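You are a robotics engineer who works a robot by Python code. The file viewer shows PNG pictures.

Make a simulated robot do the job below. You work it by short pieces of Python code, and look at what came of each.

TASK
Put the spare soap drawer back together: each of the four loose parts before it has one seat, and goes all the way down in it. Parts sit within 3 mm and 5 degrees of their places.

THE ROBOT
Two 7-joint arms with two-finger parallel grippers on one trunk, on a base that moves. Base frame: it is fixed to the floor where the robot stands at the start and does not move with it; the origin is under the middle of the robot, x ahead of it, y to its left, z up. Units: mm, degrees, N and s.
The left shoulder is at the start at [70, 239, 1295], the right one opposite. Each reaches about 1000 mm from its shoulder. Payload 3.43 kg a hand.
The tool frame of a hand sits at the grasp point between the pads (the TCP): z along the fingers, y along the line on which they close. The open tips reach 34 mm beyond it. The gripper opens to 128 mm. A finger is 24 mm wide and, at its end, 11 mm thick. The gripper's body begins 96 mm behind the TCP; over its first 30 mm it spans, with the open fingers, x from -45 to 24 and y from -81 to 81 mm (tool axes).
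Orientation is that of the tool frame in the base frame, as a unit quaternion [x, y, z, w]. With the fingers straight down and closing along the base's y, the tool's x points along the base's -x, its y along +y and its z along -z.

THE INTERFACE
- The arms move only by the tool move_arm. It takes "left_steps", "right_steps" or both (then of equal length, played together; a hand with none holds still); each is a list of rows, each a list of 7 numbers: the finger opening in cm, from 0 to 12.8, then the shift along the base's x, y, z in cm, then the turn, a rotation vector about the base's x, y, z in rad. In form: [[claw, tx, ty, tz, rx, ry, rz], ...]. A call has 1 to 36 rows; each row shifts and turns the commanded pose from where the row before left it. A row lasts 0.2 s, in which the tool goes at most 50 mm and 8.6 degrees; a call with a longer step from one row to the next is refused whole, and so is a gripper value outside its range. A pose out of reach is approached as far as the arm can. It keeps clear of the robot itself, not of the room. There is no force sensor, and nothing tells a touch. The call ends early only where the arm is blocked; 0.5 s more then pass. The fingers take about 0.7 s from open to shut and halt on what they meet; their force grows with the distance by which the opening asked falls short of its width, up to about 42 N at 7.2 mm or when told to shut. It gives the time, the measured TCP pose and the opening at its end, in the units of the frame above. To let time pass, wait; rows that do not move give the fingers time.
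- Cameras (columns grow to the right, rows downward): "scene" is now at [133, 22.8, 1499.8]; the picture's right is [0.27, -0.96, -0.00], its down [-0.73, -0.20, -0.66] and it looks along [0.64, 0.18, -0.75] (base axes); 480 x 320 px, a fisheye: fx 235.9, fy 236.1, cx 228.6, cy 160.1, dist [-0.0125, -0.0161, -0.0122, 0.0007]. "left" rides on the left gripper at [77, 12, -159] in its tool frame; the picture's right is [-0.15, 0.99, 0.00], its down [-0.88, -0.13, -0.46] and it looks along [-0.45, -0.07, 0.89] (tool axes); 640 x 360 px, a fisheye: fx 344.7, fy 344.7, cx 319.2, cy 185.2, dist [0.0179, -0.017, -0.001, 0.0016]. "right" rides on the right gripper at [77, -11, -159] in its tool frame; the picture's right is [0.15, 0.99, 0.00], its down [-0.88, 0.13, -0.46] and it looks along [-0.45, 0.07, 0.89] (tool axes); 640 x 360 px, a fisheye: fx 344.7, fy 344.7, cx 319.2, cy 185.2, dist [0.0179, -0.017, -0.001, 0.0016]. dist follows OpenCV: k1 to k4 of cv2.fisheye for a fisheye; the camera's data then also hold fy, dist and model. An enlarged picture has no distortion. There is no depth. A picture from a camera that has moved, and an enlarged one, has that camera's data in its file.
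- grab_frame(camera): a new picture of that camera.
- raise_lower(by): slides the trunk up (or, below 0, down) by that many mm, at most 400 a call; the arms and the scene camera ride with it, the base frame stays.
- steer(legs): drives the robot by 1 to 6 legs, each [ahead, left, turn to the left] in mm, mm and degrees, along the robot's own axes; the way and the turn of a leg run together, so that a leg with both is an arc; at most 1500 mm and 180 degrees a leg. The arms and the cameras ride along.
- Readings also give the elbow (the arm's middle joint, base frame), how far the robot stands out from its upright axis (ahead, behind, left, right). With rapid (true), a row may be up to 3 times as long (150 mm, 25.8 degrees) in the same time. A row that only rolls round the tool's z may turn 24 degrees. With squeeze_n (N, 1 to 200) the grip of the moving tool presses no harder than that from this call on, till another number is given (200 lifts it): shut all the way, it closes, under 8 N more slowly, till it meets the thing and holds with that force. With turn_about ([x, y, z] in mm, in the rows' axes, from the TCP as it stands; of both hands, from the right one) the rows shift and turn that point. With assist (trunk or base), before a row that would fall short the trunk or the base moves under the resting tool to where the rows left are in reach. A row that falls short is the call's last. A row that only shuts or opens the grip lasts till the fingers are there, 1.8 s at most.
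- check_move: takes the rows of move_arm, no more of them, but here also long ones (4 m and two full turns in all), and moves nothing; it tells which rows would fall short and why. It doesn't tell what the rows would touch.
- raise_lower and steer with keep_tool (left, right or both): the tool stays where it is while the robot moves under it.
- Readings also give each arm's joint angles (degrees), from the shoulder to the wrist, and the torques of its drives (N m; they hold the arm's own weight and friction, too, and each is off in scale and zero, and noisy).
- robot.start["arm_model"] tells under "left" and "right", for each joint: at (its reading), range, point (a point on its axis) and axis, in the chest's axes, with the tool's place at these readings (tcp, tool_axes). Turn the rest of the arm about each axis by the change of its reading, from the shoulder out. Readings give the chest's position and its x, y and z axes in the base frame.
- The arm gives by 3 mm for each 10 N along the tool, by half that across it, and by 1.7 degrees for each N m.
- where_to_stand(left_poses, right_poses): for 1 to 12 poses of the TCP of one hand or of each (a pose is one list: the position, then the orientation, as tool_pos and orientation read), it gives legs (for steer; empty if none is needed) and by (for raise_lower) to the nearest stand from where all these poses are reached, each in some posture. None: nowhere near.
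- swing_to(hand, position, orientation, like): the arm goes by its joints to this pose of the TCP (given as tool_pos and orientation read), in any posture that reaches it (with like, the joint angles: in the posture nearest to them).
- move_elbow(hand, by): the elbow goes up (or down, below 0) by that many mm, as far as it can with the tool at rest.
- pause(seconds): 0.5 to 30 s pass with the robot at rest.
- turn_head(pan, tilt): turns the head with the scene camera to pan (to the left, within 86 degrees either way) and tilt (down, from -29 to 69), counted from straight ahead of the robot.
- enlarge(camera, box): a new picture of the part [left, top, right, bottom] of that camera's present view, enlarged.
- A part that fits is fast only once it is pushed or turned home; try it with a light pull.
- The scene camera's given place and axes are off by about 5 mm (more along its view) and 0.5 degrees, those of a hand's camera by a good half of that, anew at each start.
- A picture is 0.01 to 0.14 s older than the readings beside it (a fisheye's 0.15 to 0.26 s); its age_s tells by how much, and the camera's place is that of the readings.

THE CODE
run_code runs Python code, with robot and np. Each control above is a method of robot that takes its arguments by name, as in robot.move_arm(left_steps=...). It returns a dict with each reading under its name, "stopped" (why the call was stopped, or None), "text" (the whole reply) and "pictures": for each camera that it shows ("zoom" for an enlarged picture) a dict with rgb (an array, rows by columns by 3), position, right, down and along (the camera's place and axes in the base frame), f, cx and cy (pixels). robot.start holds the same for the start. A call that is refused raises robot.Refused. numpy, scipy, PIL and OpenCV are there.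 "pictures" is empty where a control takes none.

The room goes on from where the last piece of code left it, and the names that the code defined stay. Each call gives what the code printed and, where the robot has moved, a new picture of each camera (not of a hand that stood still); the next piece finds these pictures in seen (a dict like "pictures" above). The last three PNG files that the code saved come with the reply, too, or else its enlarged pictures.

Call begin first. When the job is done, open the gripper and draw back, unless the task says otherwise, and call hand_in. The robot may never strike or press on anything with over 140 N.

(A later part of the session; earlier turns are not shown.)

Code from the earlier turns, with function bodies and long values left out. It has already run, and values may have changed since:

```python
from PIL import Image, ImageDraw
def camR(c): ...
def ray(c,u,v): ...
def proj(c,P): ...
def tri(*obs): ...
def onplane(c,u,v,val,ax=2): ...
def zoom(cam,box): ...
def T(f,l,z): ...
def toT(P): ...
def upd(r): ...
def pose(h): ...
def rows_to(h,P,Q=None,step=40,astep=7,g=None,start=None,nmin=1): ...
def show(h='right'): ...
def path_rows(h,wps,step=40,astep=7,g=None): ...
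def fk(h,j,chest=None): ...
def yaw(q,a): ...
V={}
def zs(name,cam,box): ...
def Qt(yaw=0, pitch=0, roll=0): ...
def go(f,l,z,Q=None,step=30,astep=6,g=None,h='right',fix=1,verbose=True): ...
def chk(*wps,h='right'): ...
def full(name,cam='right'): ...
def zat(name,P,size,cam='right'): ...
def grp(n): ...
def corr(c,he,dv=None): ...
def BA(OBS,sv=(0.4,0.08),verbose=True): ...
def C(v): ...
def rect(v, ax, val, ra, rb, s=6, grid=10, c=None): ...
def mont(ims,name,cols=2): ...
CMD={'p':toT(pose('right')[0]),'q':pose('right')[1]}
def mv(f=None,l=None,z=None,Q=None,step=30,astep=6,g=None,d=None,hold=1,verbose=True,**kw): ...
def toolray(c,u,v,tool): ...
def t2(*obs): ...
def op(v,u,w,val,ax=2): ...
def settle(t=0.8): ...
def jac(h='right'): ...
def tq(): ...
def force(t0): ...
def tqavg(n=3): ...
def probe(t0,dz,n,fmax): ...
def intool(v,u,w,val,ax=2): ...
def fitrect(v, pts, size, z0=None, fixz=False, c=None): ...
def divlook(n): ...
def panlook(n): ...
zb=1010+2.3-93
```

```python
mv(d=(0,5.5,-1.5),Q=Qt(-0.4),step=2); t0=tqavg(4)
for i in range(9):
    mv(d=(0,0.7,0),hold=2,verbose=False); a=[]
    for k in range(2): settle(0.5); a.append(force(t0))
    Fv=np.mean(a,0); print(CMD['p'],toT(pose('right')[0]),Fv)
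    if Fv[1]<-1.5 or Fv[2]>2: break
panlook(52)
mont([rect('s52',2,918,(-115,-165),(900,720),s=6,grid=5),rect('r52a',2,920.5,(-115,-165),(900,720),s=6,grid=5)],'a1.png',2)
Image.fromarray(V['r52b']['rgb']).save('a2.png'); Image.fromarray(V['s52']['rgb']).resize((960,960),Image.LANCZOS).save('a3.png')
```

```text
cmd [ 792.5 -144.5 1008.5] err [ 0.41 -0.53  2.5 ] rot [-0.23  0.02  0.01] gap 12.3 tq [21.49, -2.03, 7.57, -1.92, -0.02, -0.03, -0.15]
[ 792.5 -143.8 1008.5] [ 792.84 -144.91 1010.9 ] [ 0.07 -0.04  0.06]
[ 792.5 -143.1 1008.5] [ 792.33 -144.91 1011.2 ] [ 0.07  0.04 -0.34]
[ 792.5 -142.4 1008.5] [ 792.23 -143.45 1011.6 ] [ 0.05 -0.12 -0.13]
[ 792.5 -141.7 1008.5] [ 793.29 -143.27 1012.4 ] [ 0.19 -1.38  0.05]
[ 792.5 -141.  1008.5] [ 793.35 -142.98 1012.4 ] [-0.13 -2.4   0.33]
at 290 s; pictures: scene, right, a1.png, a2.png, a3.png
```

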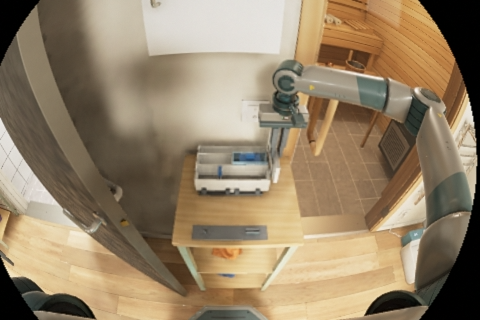

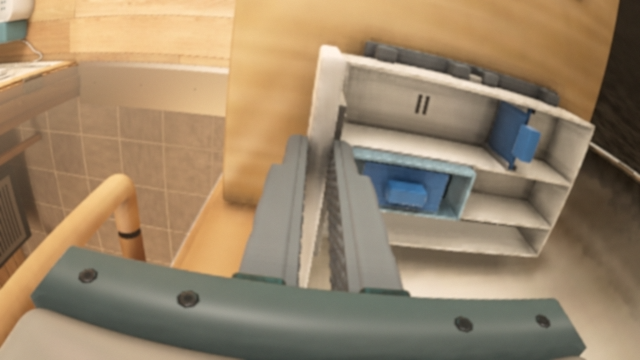

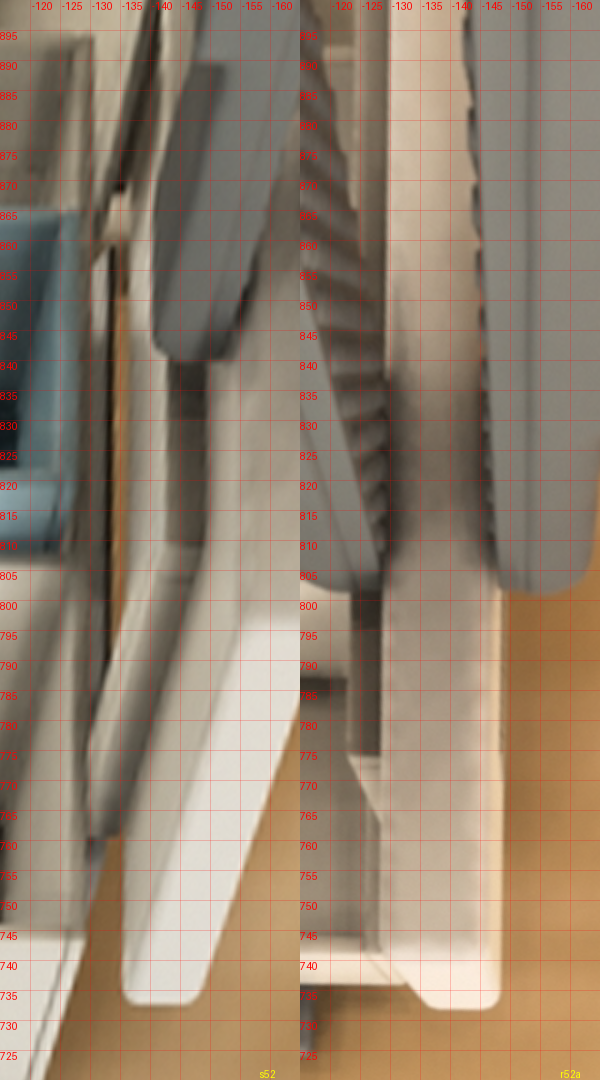

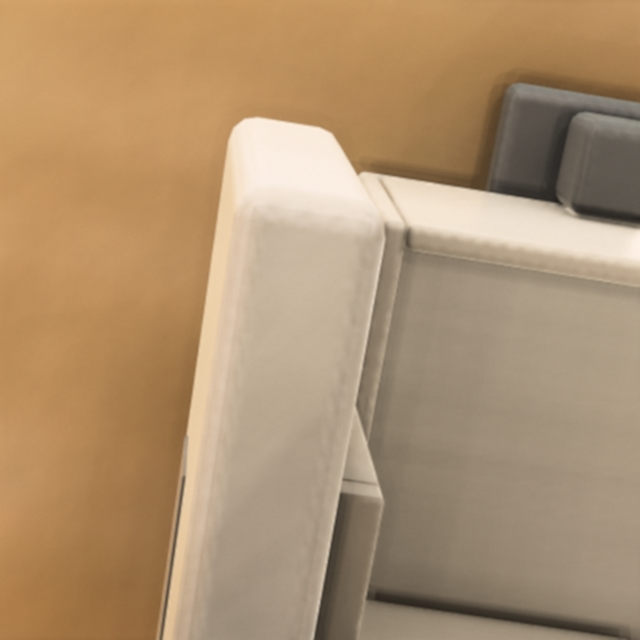

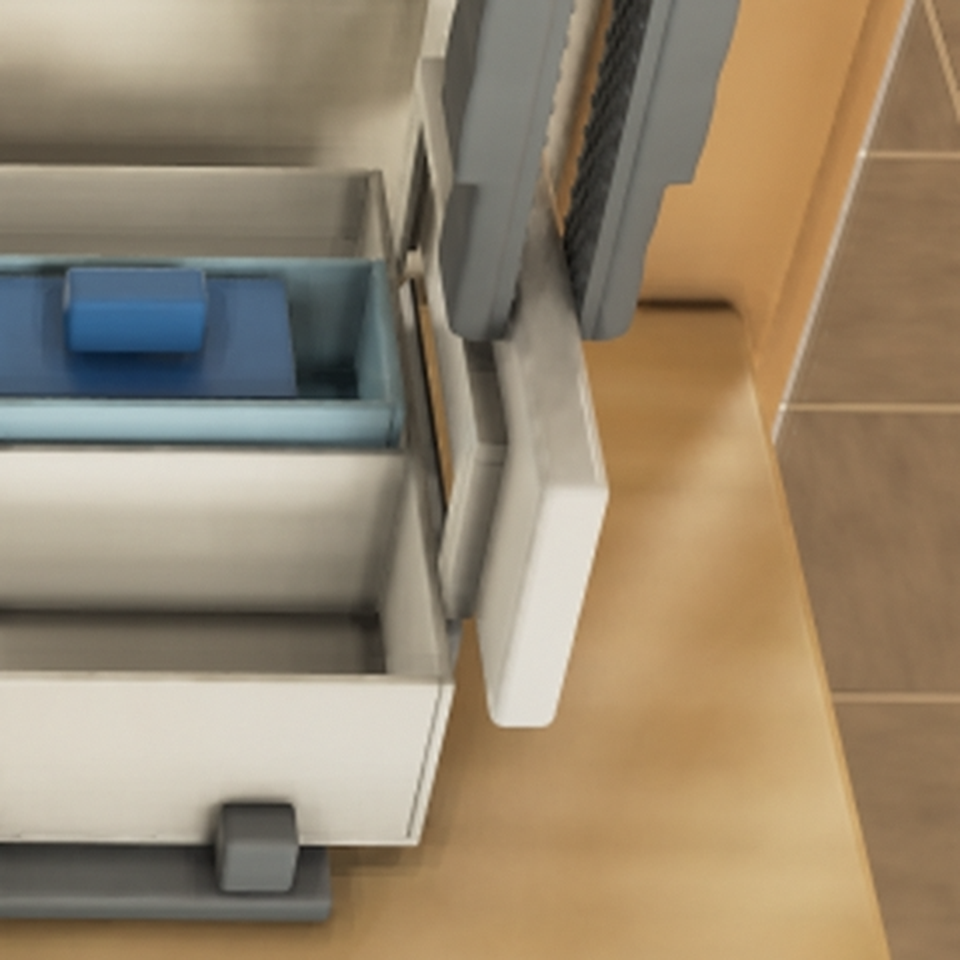

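```python
mv(l=-142.9,hold=2); print(force(t0))
probe(t0,1.5,12,3.5); settle()
panlook(53); Image.fromarray(V['r53b']['rgb']).save('a2.png'); Image.fromarray(V['s53']['rgb']).resize((960,960),Image.LANCZOS).save('a3.png')
```

```text
cmd [ 792.5 -142.9 1008.5] err [ 0.89 -0.39  3.9 ] rot [-0.47 -0.06 -0.11] gap 12.3 tq [21.7, -1.36, 7.96, -1.18, 0.05, -0.45, -0.34]
[-0.17 -1.31  0.3 ]
cmd z 1007.0 read [ 793.67 -144.38 1010.3 ] F [ 0.09 -0.11  0.25] gap 12.3
cmd z 1005.5 read [ 792.36 -142.87 1007.6 ] F [-0.53 -0.4   0.92] gap 12.3
cmd z 1004.0 read [ 793.3  -144.19 1006.3 ] F [ 0.1  -0.23  0.46] gap 12.3
cmd z 1002.5 read [ 792.58 -143.73 1004.2 ] F [ 0.2  -0.08  0.53] gap 12.3
cmd z 1001.0 read [ 792.35 -143.38 1003.8 ] F [0.2  0.02 0.29] gap 12.3
cmd z 999.5 read [ 792.6  -143.63 1001.4 ] F [0.19 0.31 0.21] gap 12.3
cmd z 998.0 read [ 792.84 -144.4   999.8 ] F [-0.46  0.37  0.17] gap 12.3
cmd z 996.5 read [ 794.44 -143.62  999.4 ] F [-1.2  -0.15 -0.26] gap 12.3
cmd z 995.0 read [ 792.87 -142.87  997.2 ] F [-0.32 -0.02  0.14] gap 12.3
cmd z 993.5 read [ 792.64 -143.95  997.7 ] F [ 0.04  0.1  -0.01] gap 12.3
cmd z 992.0 read [ 793.57 -142.92  994.4 ] F [ 0.04 -0.12  0.32] gap 12.3
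cmd z 990.5 read [ 793.45 -143.    992.4 ] F [-0.01 -0.12  0.45] gap 12.3
at 300 s; pictures: scene, right, a2.png, a3.png
```

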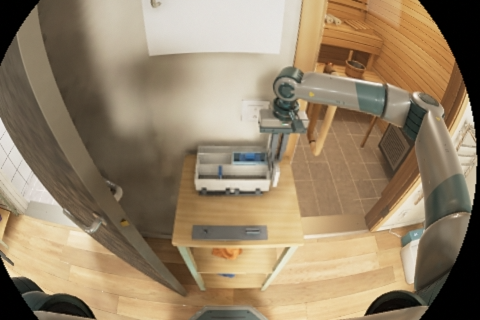

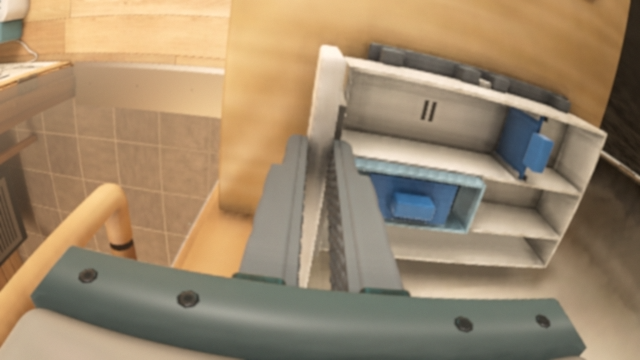

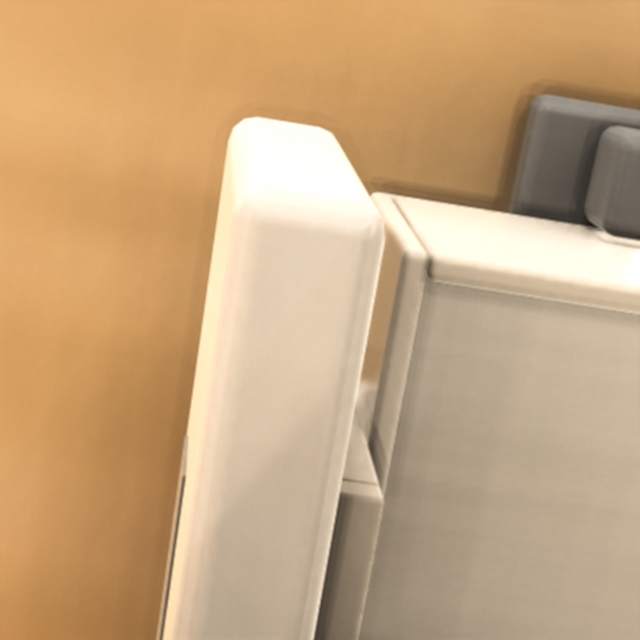

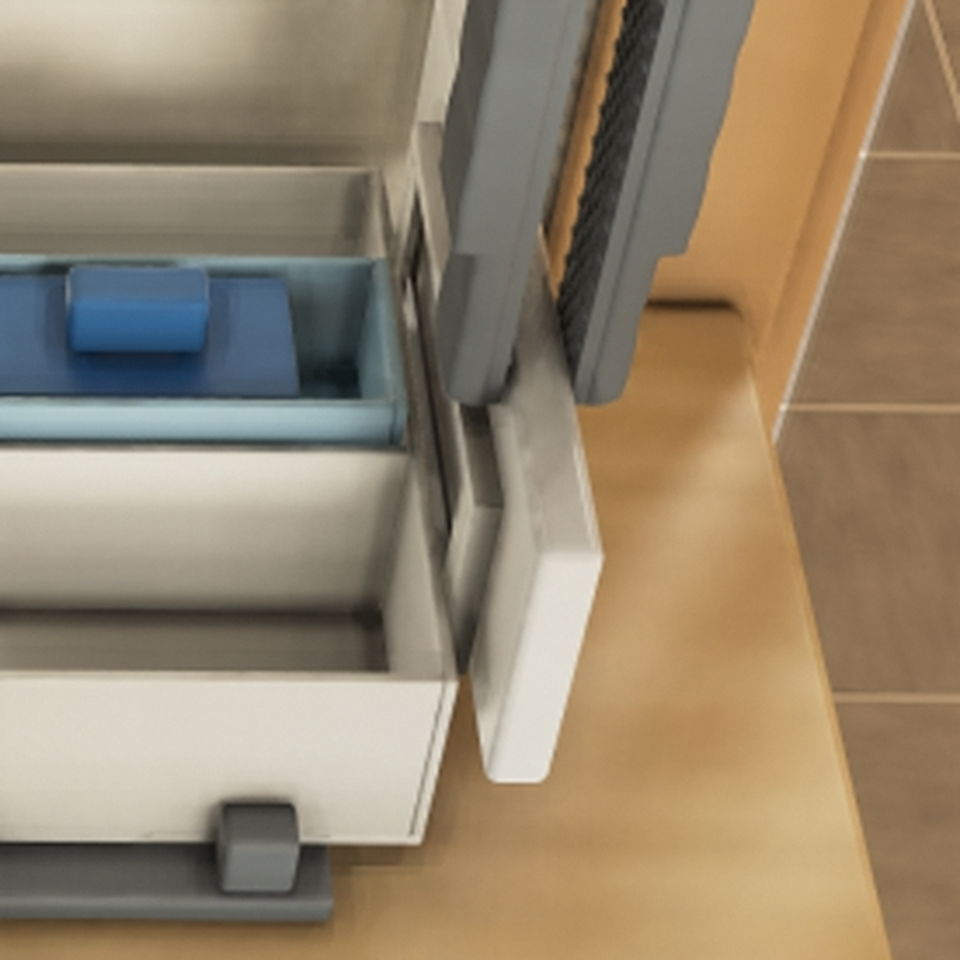

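```python
probe(t0,3,10,5); probe(t0,1.5,12,6); settle()
panlook(54); Image.fromarray(V['r54a']['rgb']).save('a1.png'); Image.fromarray(V['r54b']['rgb']).save('a2.png'); Image.fromarray(V['s54']['rgb']).resize((960,960),Image.LANCZOS).save('a3.png')
```

```text
cmd z 987.5 read [ 793.18 -144.27  989.8 ] F [-0.44 -0.18  0.92] gap 12.3
cmd z 984.5 read [ 793.93 -144.12  987.2 ] F [-0.   -0.15  0.42] gap 12.3
cmd z 981.5 read [ 791.87 -145.12  984.4 ] F [ 0.12 -0.21  0.37] gap 12.3
cmd z 978.5 read [ 793.49 -144.75  979.3 ] F [ 0.16 -0.19  0.28] gap 12.3
cmd z 975.5 read [ 793.05 -143.94  977.9 ] F [ 0.37  0.07 -0.09] gap 12.3
cmd z 972.5 read [ 792.9  -144.62  975.1 ] F [ 0.14  0.22 -0.01] gap 12.3
cmd z 969.5 read [ 793.45 -144.43  971.1 ] F [ 0.14 -0.04  0.58] gap 12.3
cmd z 966.5 read [ 793.44 -144.02  968.9 ] F [ 0.16 -0.13  0.06] gap 12.3
cmd z 963.5 read [ 794.58 -143.96  964.8 ] F [ 0.31 -0.32 -0.38] gap 12.3
cmd z 960.5 read [ 792.61 -143.13  963.5 ] F [ 0.57 -0.12 -0.11] gap 12.3
cmd z 959.0 read [ 792.58 -143.73  961.7 ] F [ 0.23 -0.19  0.38] gap 12.3
cmd z 957.5 read [ 793.21 -143.66  959.9 ] F [ 0.15 -0.01  0.37] gap 12.3
cmd z 956.0 read [ 791.83 -142.96  958.9 ] F [ 0.58 -0.21 -0.11] gap 12.3
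cmd z 954.5 read [ 793.   -143.21  956.8 ] F [0.39 0.14 1.54] gap 12.3
cmd z 953.0 read [ 793.1  -143.23  956.8 ] F [-0.17 -0.19  4.04] gap 12.3
cmd z 951.5 read [ 793.1  -143.23  956.7 ] F [-0.77 -0.49  7.78] gap 12.3
at 312 s; pictures: scene, right, a1.png, a2.png, a3.png
```

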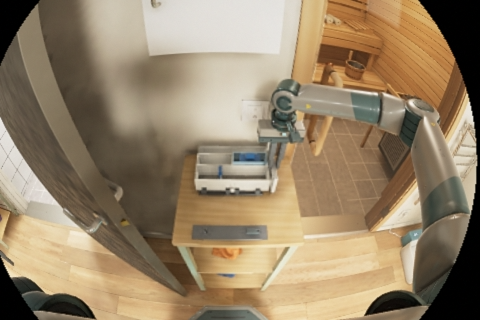

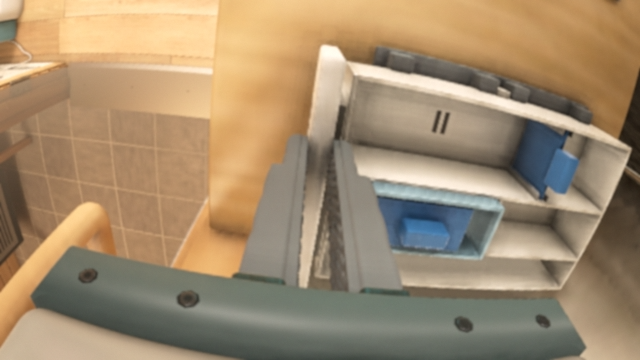

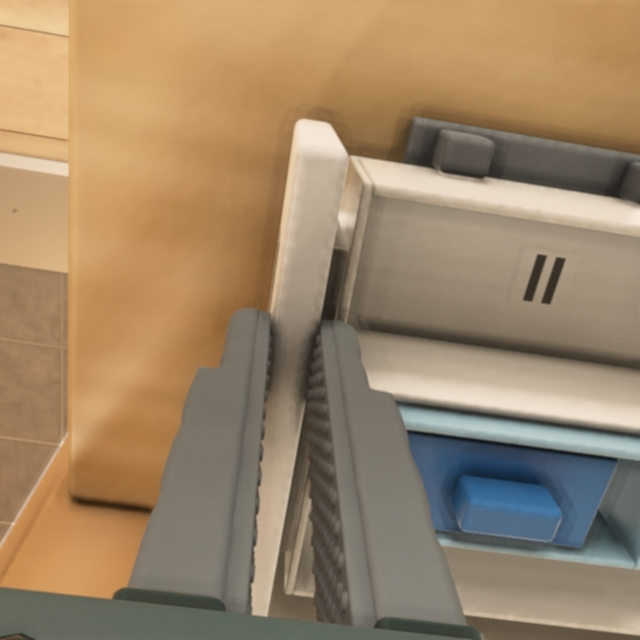

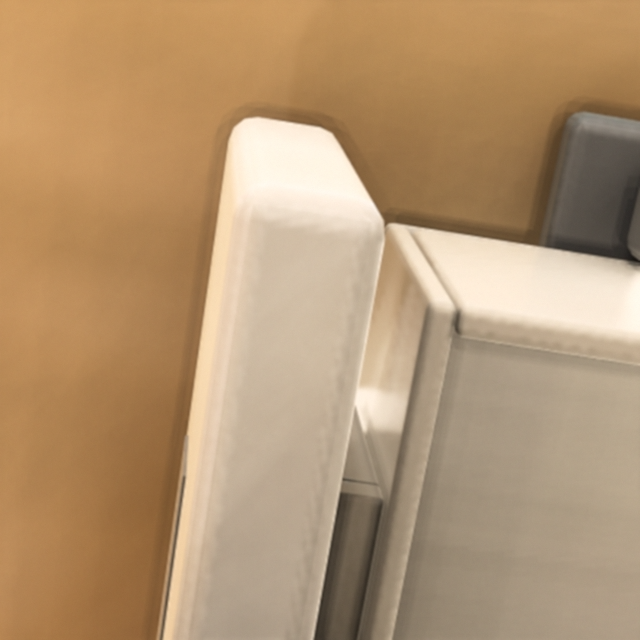

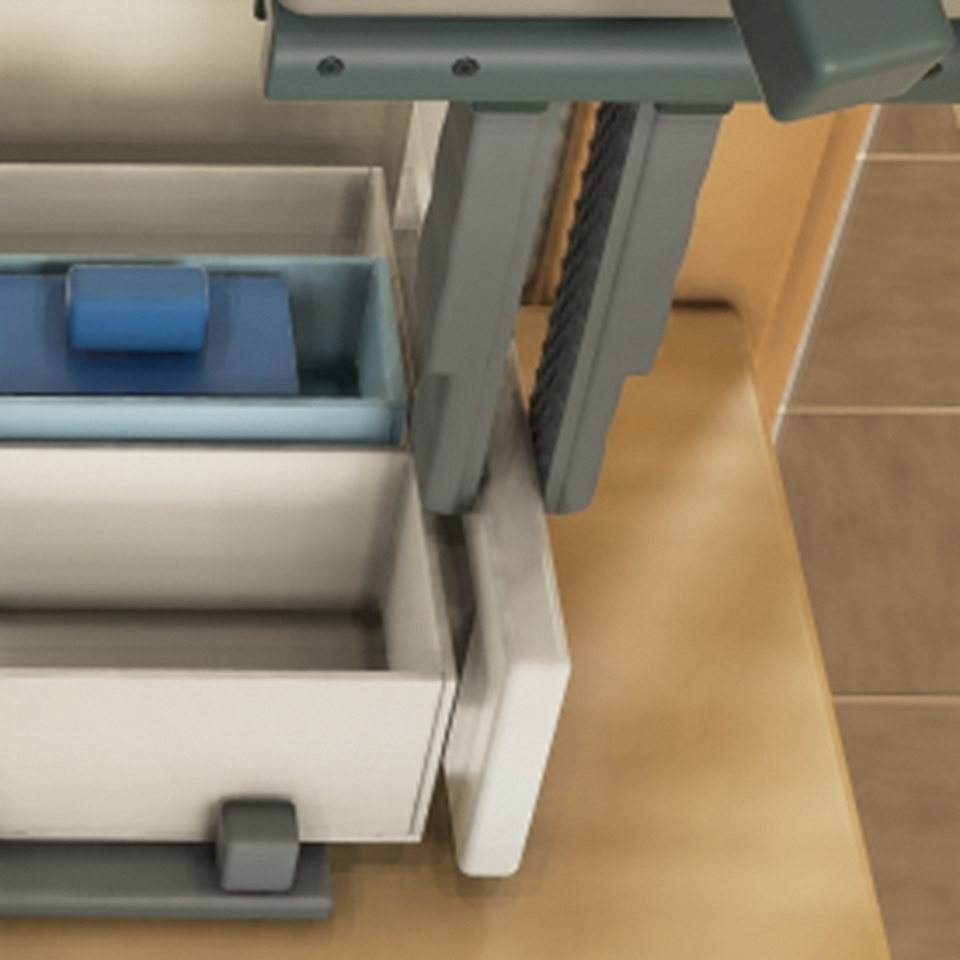

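```python
mv(z=954.3,step=2,hold=2); print(force(t0))
mv(g=2.3,hold=5); print(force(t0)); mv(z=985,step=5); mv(815,-125,985,Qt(0),g=12.8,step=10,hold=5); settle(1.5)
full('r55'); zs('r55a','right',[190,10,470,290]); zat('s55',(815,-30,905),100,'scene')
```

```text
cmd [ 792.5 -142.9  954.3] err [ 0.6  -0.33  2.5 ] rot [-0.27 -0.32 -0.11] gap 12.3 tq [20.87, -1.35, 6.7, -1.29, -0.04, -0.06, -0.15]
[0.24 0.02 1.96]
cmd [ 792.5 -142.9  954.3] err [-0.16 -0.06  2.1 ] rot [-0.27 -0.32 -0.11] gap 23.3 tq [21.8, -1.16, 7.22, -1.17, -0.01, -0.1, -0.19]
[ 0.32 -0.03  0.34]
cmd [ 792.5 -142.9  985. ] err [ 0.77 -0.47  1.8 ] rot [-0.27 -0.32 -0.11] gap 23.3 tq [21.96, -0.86, 7.46, -1.37, 0.04, -0.02, -0.18]
cmd [ 815. -125.  985.] err [ 1.78 -0.3   1.7 ] rot [ 0.11 -0.01 -0.04] gap 127.6 tq [22.76, -0.79, 7.15, -1.1, -0.05, -0.05, -0.1]
at 320 s; pictures: scene, right, 625_zoom.png, 627_zoom.png
```

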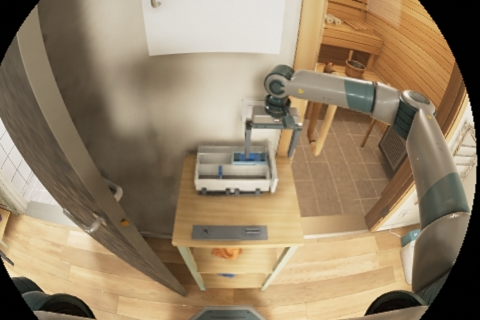

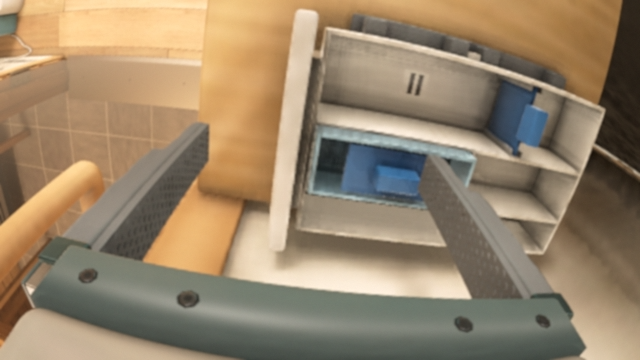

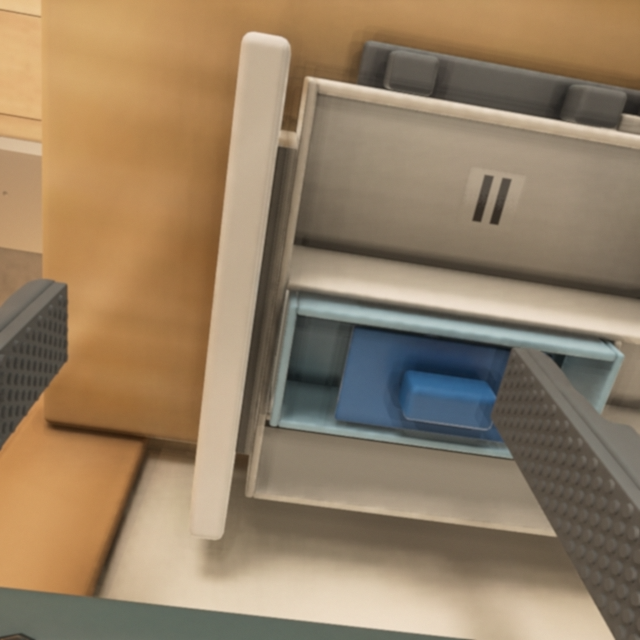

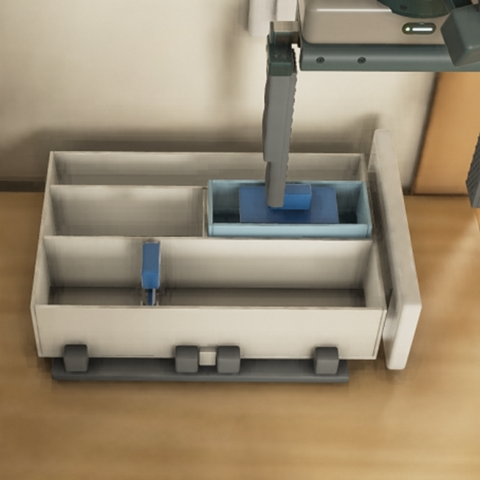

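```python
mv(790,-190,990,Qt(30),step=15); mv(790,-215,980,Qt(48,-15),step=15); settle()
full('r56'); zat('r56a',(815,-134,905),260)
print('cup',fitrect('r55a',{(-1,-1):(289,294),(-1,1):(624,357),(1,-1):(270,425)},(45,116),930))
print('rim A',t2(('r55a',307,82),('s55',386,308)),'rim B',t2(('r55a',245,497),('s55',366,153)))
print('panel top near',t2(('r55a',266,41),('s55',410,303)),'far',t2(('r55a',208,536),('s55',382,131)))
print('cap far right',t2(('r55a',335,419),('s55',334,184)))
mont([rect('r56a',1,-150.5,(720,910),(950,850),s=6,grid=5)],'a1.png',1)
mont([rect('r55a',2,926,(0,-160),(910,720),s=5,grid=10)],'a2.png',1)
Image.fromarray(V['r56a']['rgb']).save('a3.png')
```

```text
cmd [ 790. -190.  990.] err [0.01 0.39 1.6 ] rot [ 0.24 -0.08  0.35] gap 127.6 tq [21.44, -1.29, 7.06, -1.51, 0.03, 0.01, -0.07]
cmd [ 790. -215.  980.] err [0.17 0.4  2.1 ] rot [-0.08 -0.27  0.03] gap 127.6 tq [18.29, 0.22, 7.29, -0.4, -0.16, -0.33, -0.07]
cup (array([829.3 , -69.54, 930.51,  -1.46]), np.float64(5.6))
rim A (array([ 742.  , -129.84,  922.  ]), [1.4, 1.4]) rim B (array([ 890.7 , -131.78,  922.18]), [0.37, 0.37])
panel top near (array([ 733.52, -142.41,  938.75]), [1.5, 1.5]) far (array([ 902.72, -143.96,  933.89]), [0.44, 0.44])
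cap far right (array([ 847.22, -103.27,  931.86]), [1.73, 1.73])
at 323 s; pictures: scene, right, a1.png, a2.png, a3.png
```

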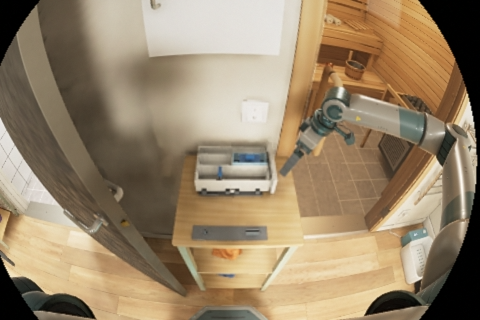

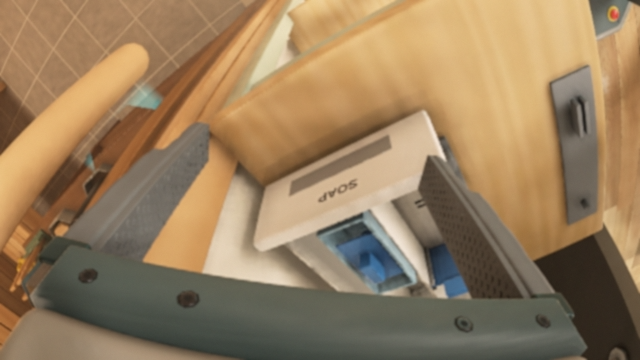

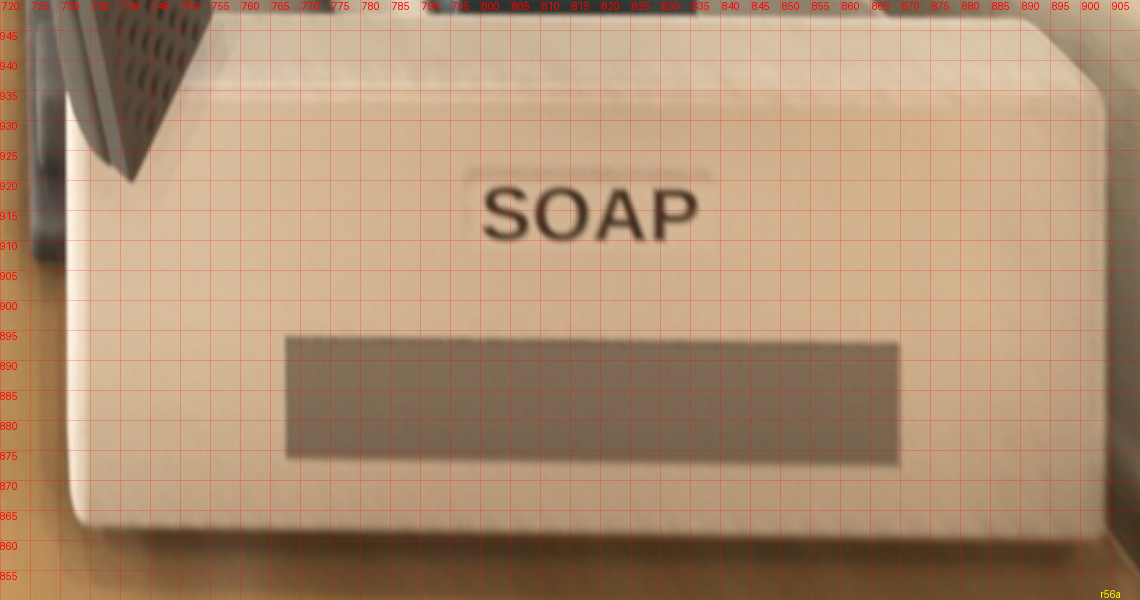

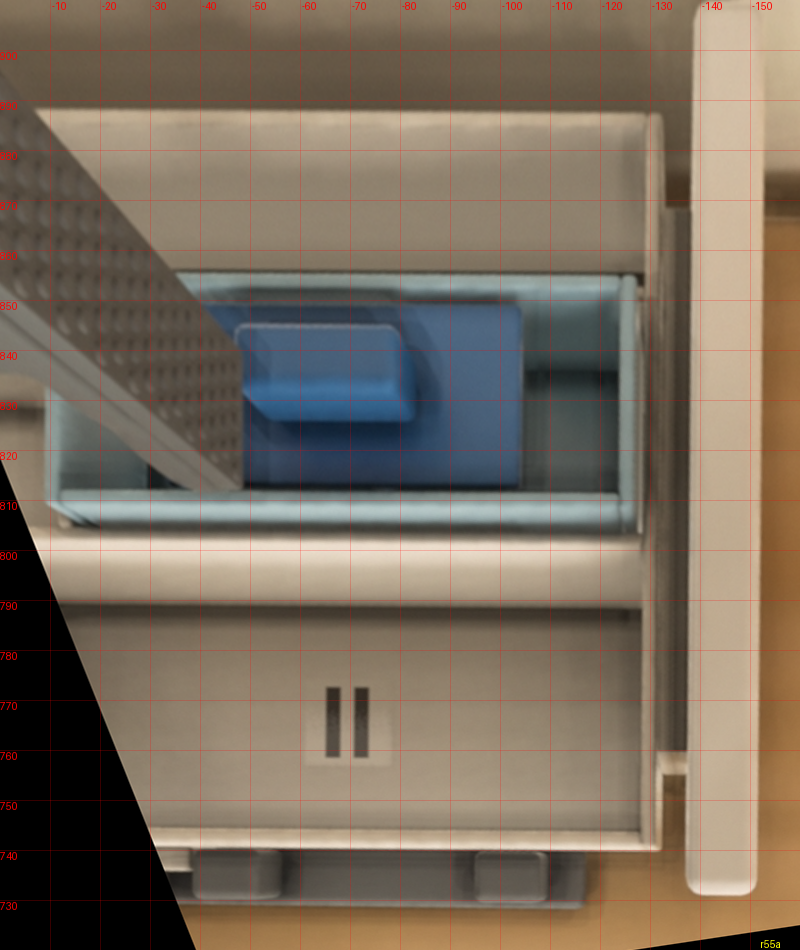

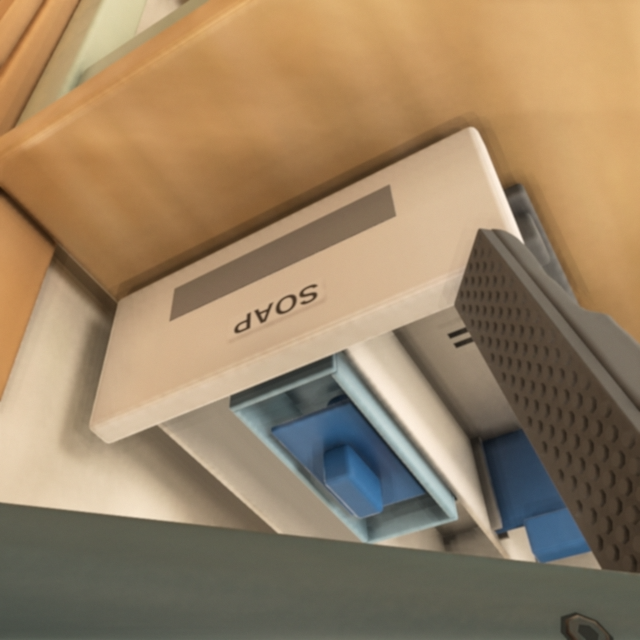

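```python
mv(720,-230,1000,Qt(10),step=15); mv(620,-260,1060,Qt(0),step=20); settle(2); show()
zat('s57',(800,-10,900),110,'scene'); zat('s58',(930,-80,1040),70,'scene')
```

```text
cmd [ 720. -230. 1000.] err [ 1.12 -2.32  3.1 ] rot [-0.01 -0.34 -0.2 ] gap 127.6 tq [18.63, -1.96, 7.26, -1.43, 0.01, 0.0, -0.15]
cmd [ 620. -260. 1060.] err [ 1.26 -1.13  2.9 ] rot [-0.15 -0.33 -0.04] gap 127.6 tq [14.45, -2.83, 5.94, -2.17, 0.06, 0.0, -0.21]
right T [ 620.97 -261.07 1062.8 ] x [-1.  0. -0.] z [ 0. -0. -1.] gap 127.6 elbowT [ 503.72 -578.03 1314.8 ] j [95.5, 57.3, -95.5, 132.7, -88.8, 87.4, -104.4] stopped None
at 329 s; pictures: scene, right, 640_zoom.png, 642_zoom.png
```

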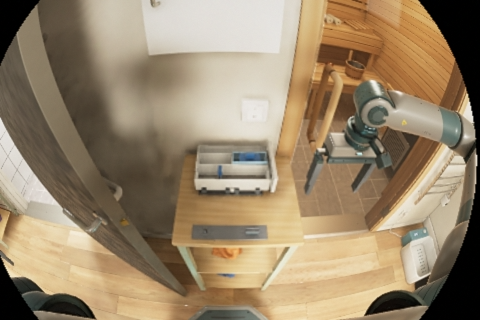

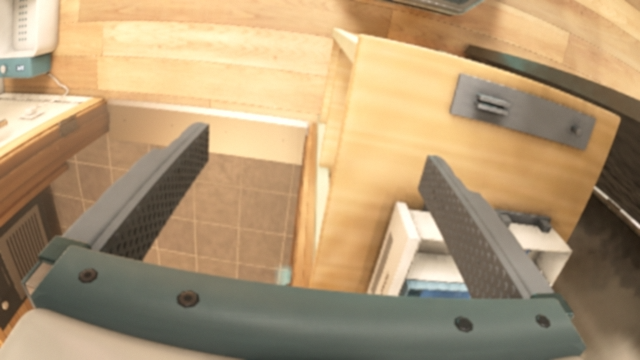

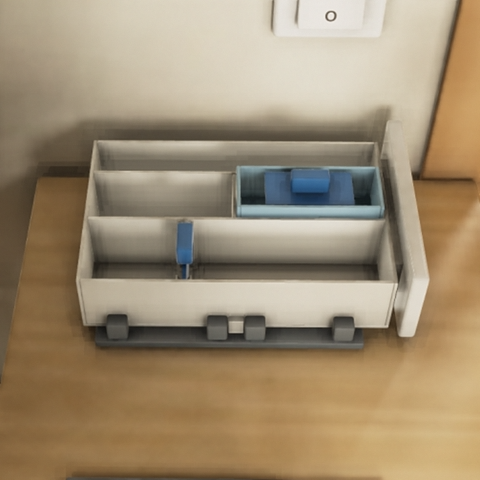

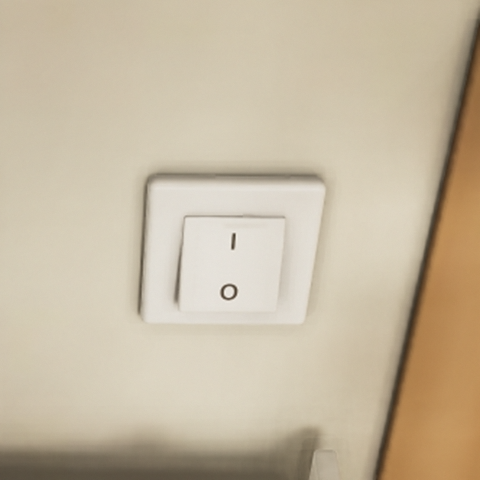

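Request:
hand_in()

```text
Handed in.
```

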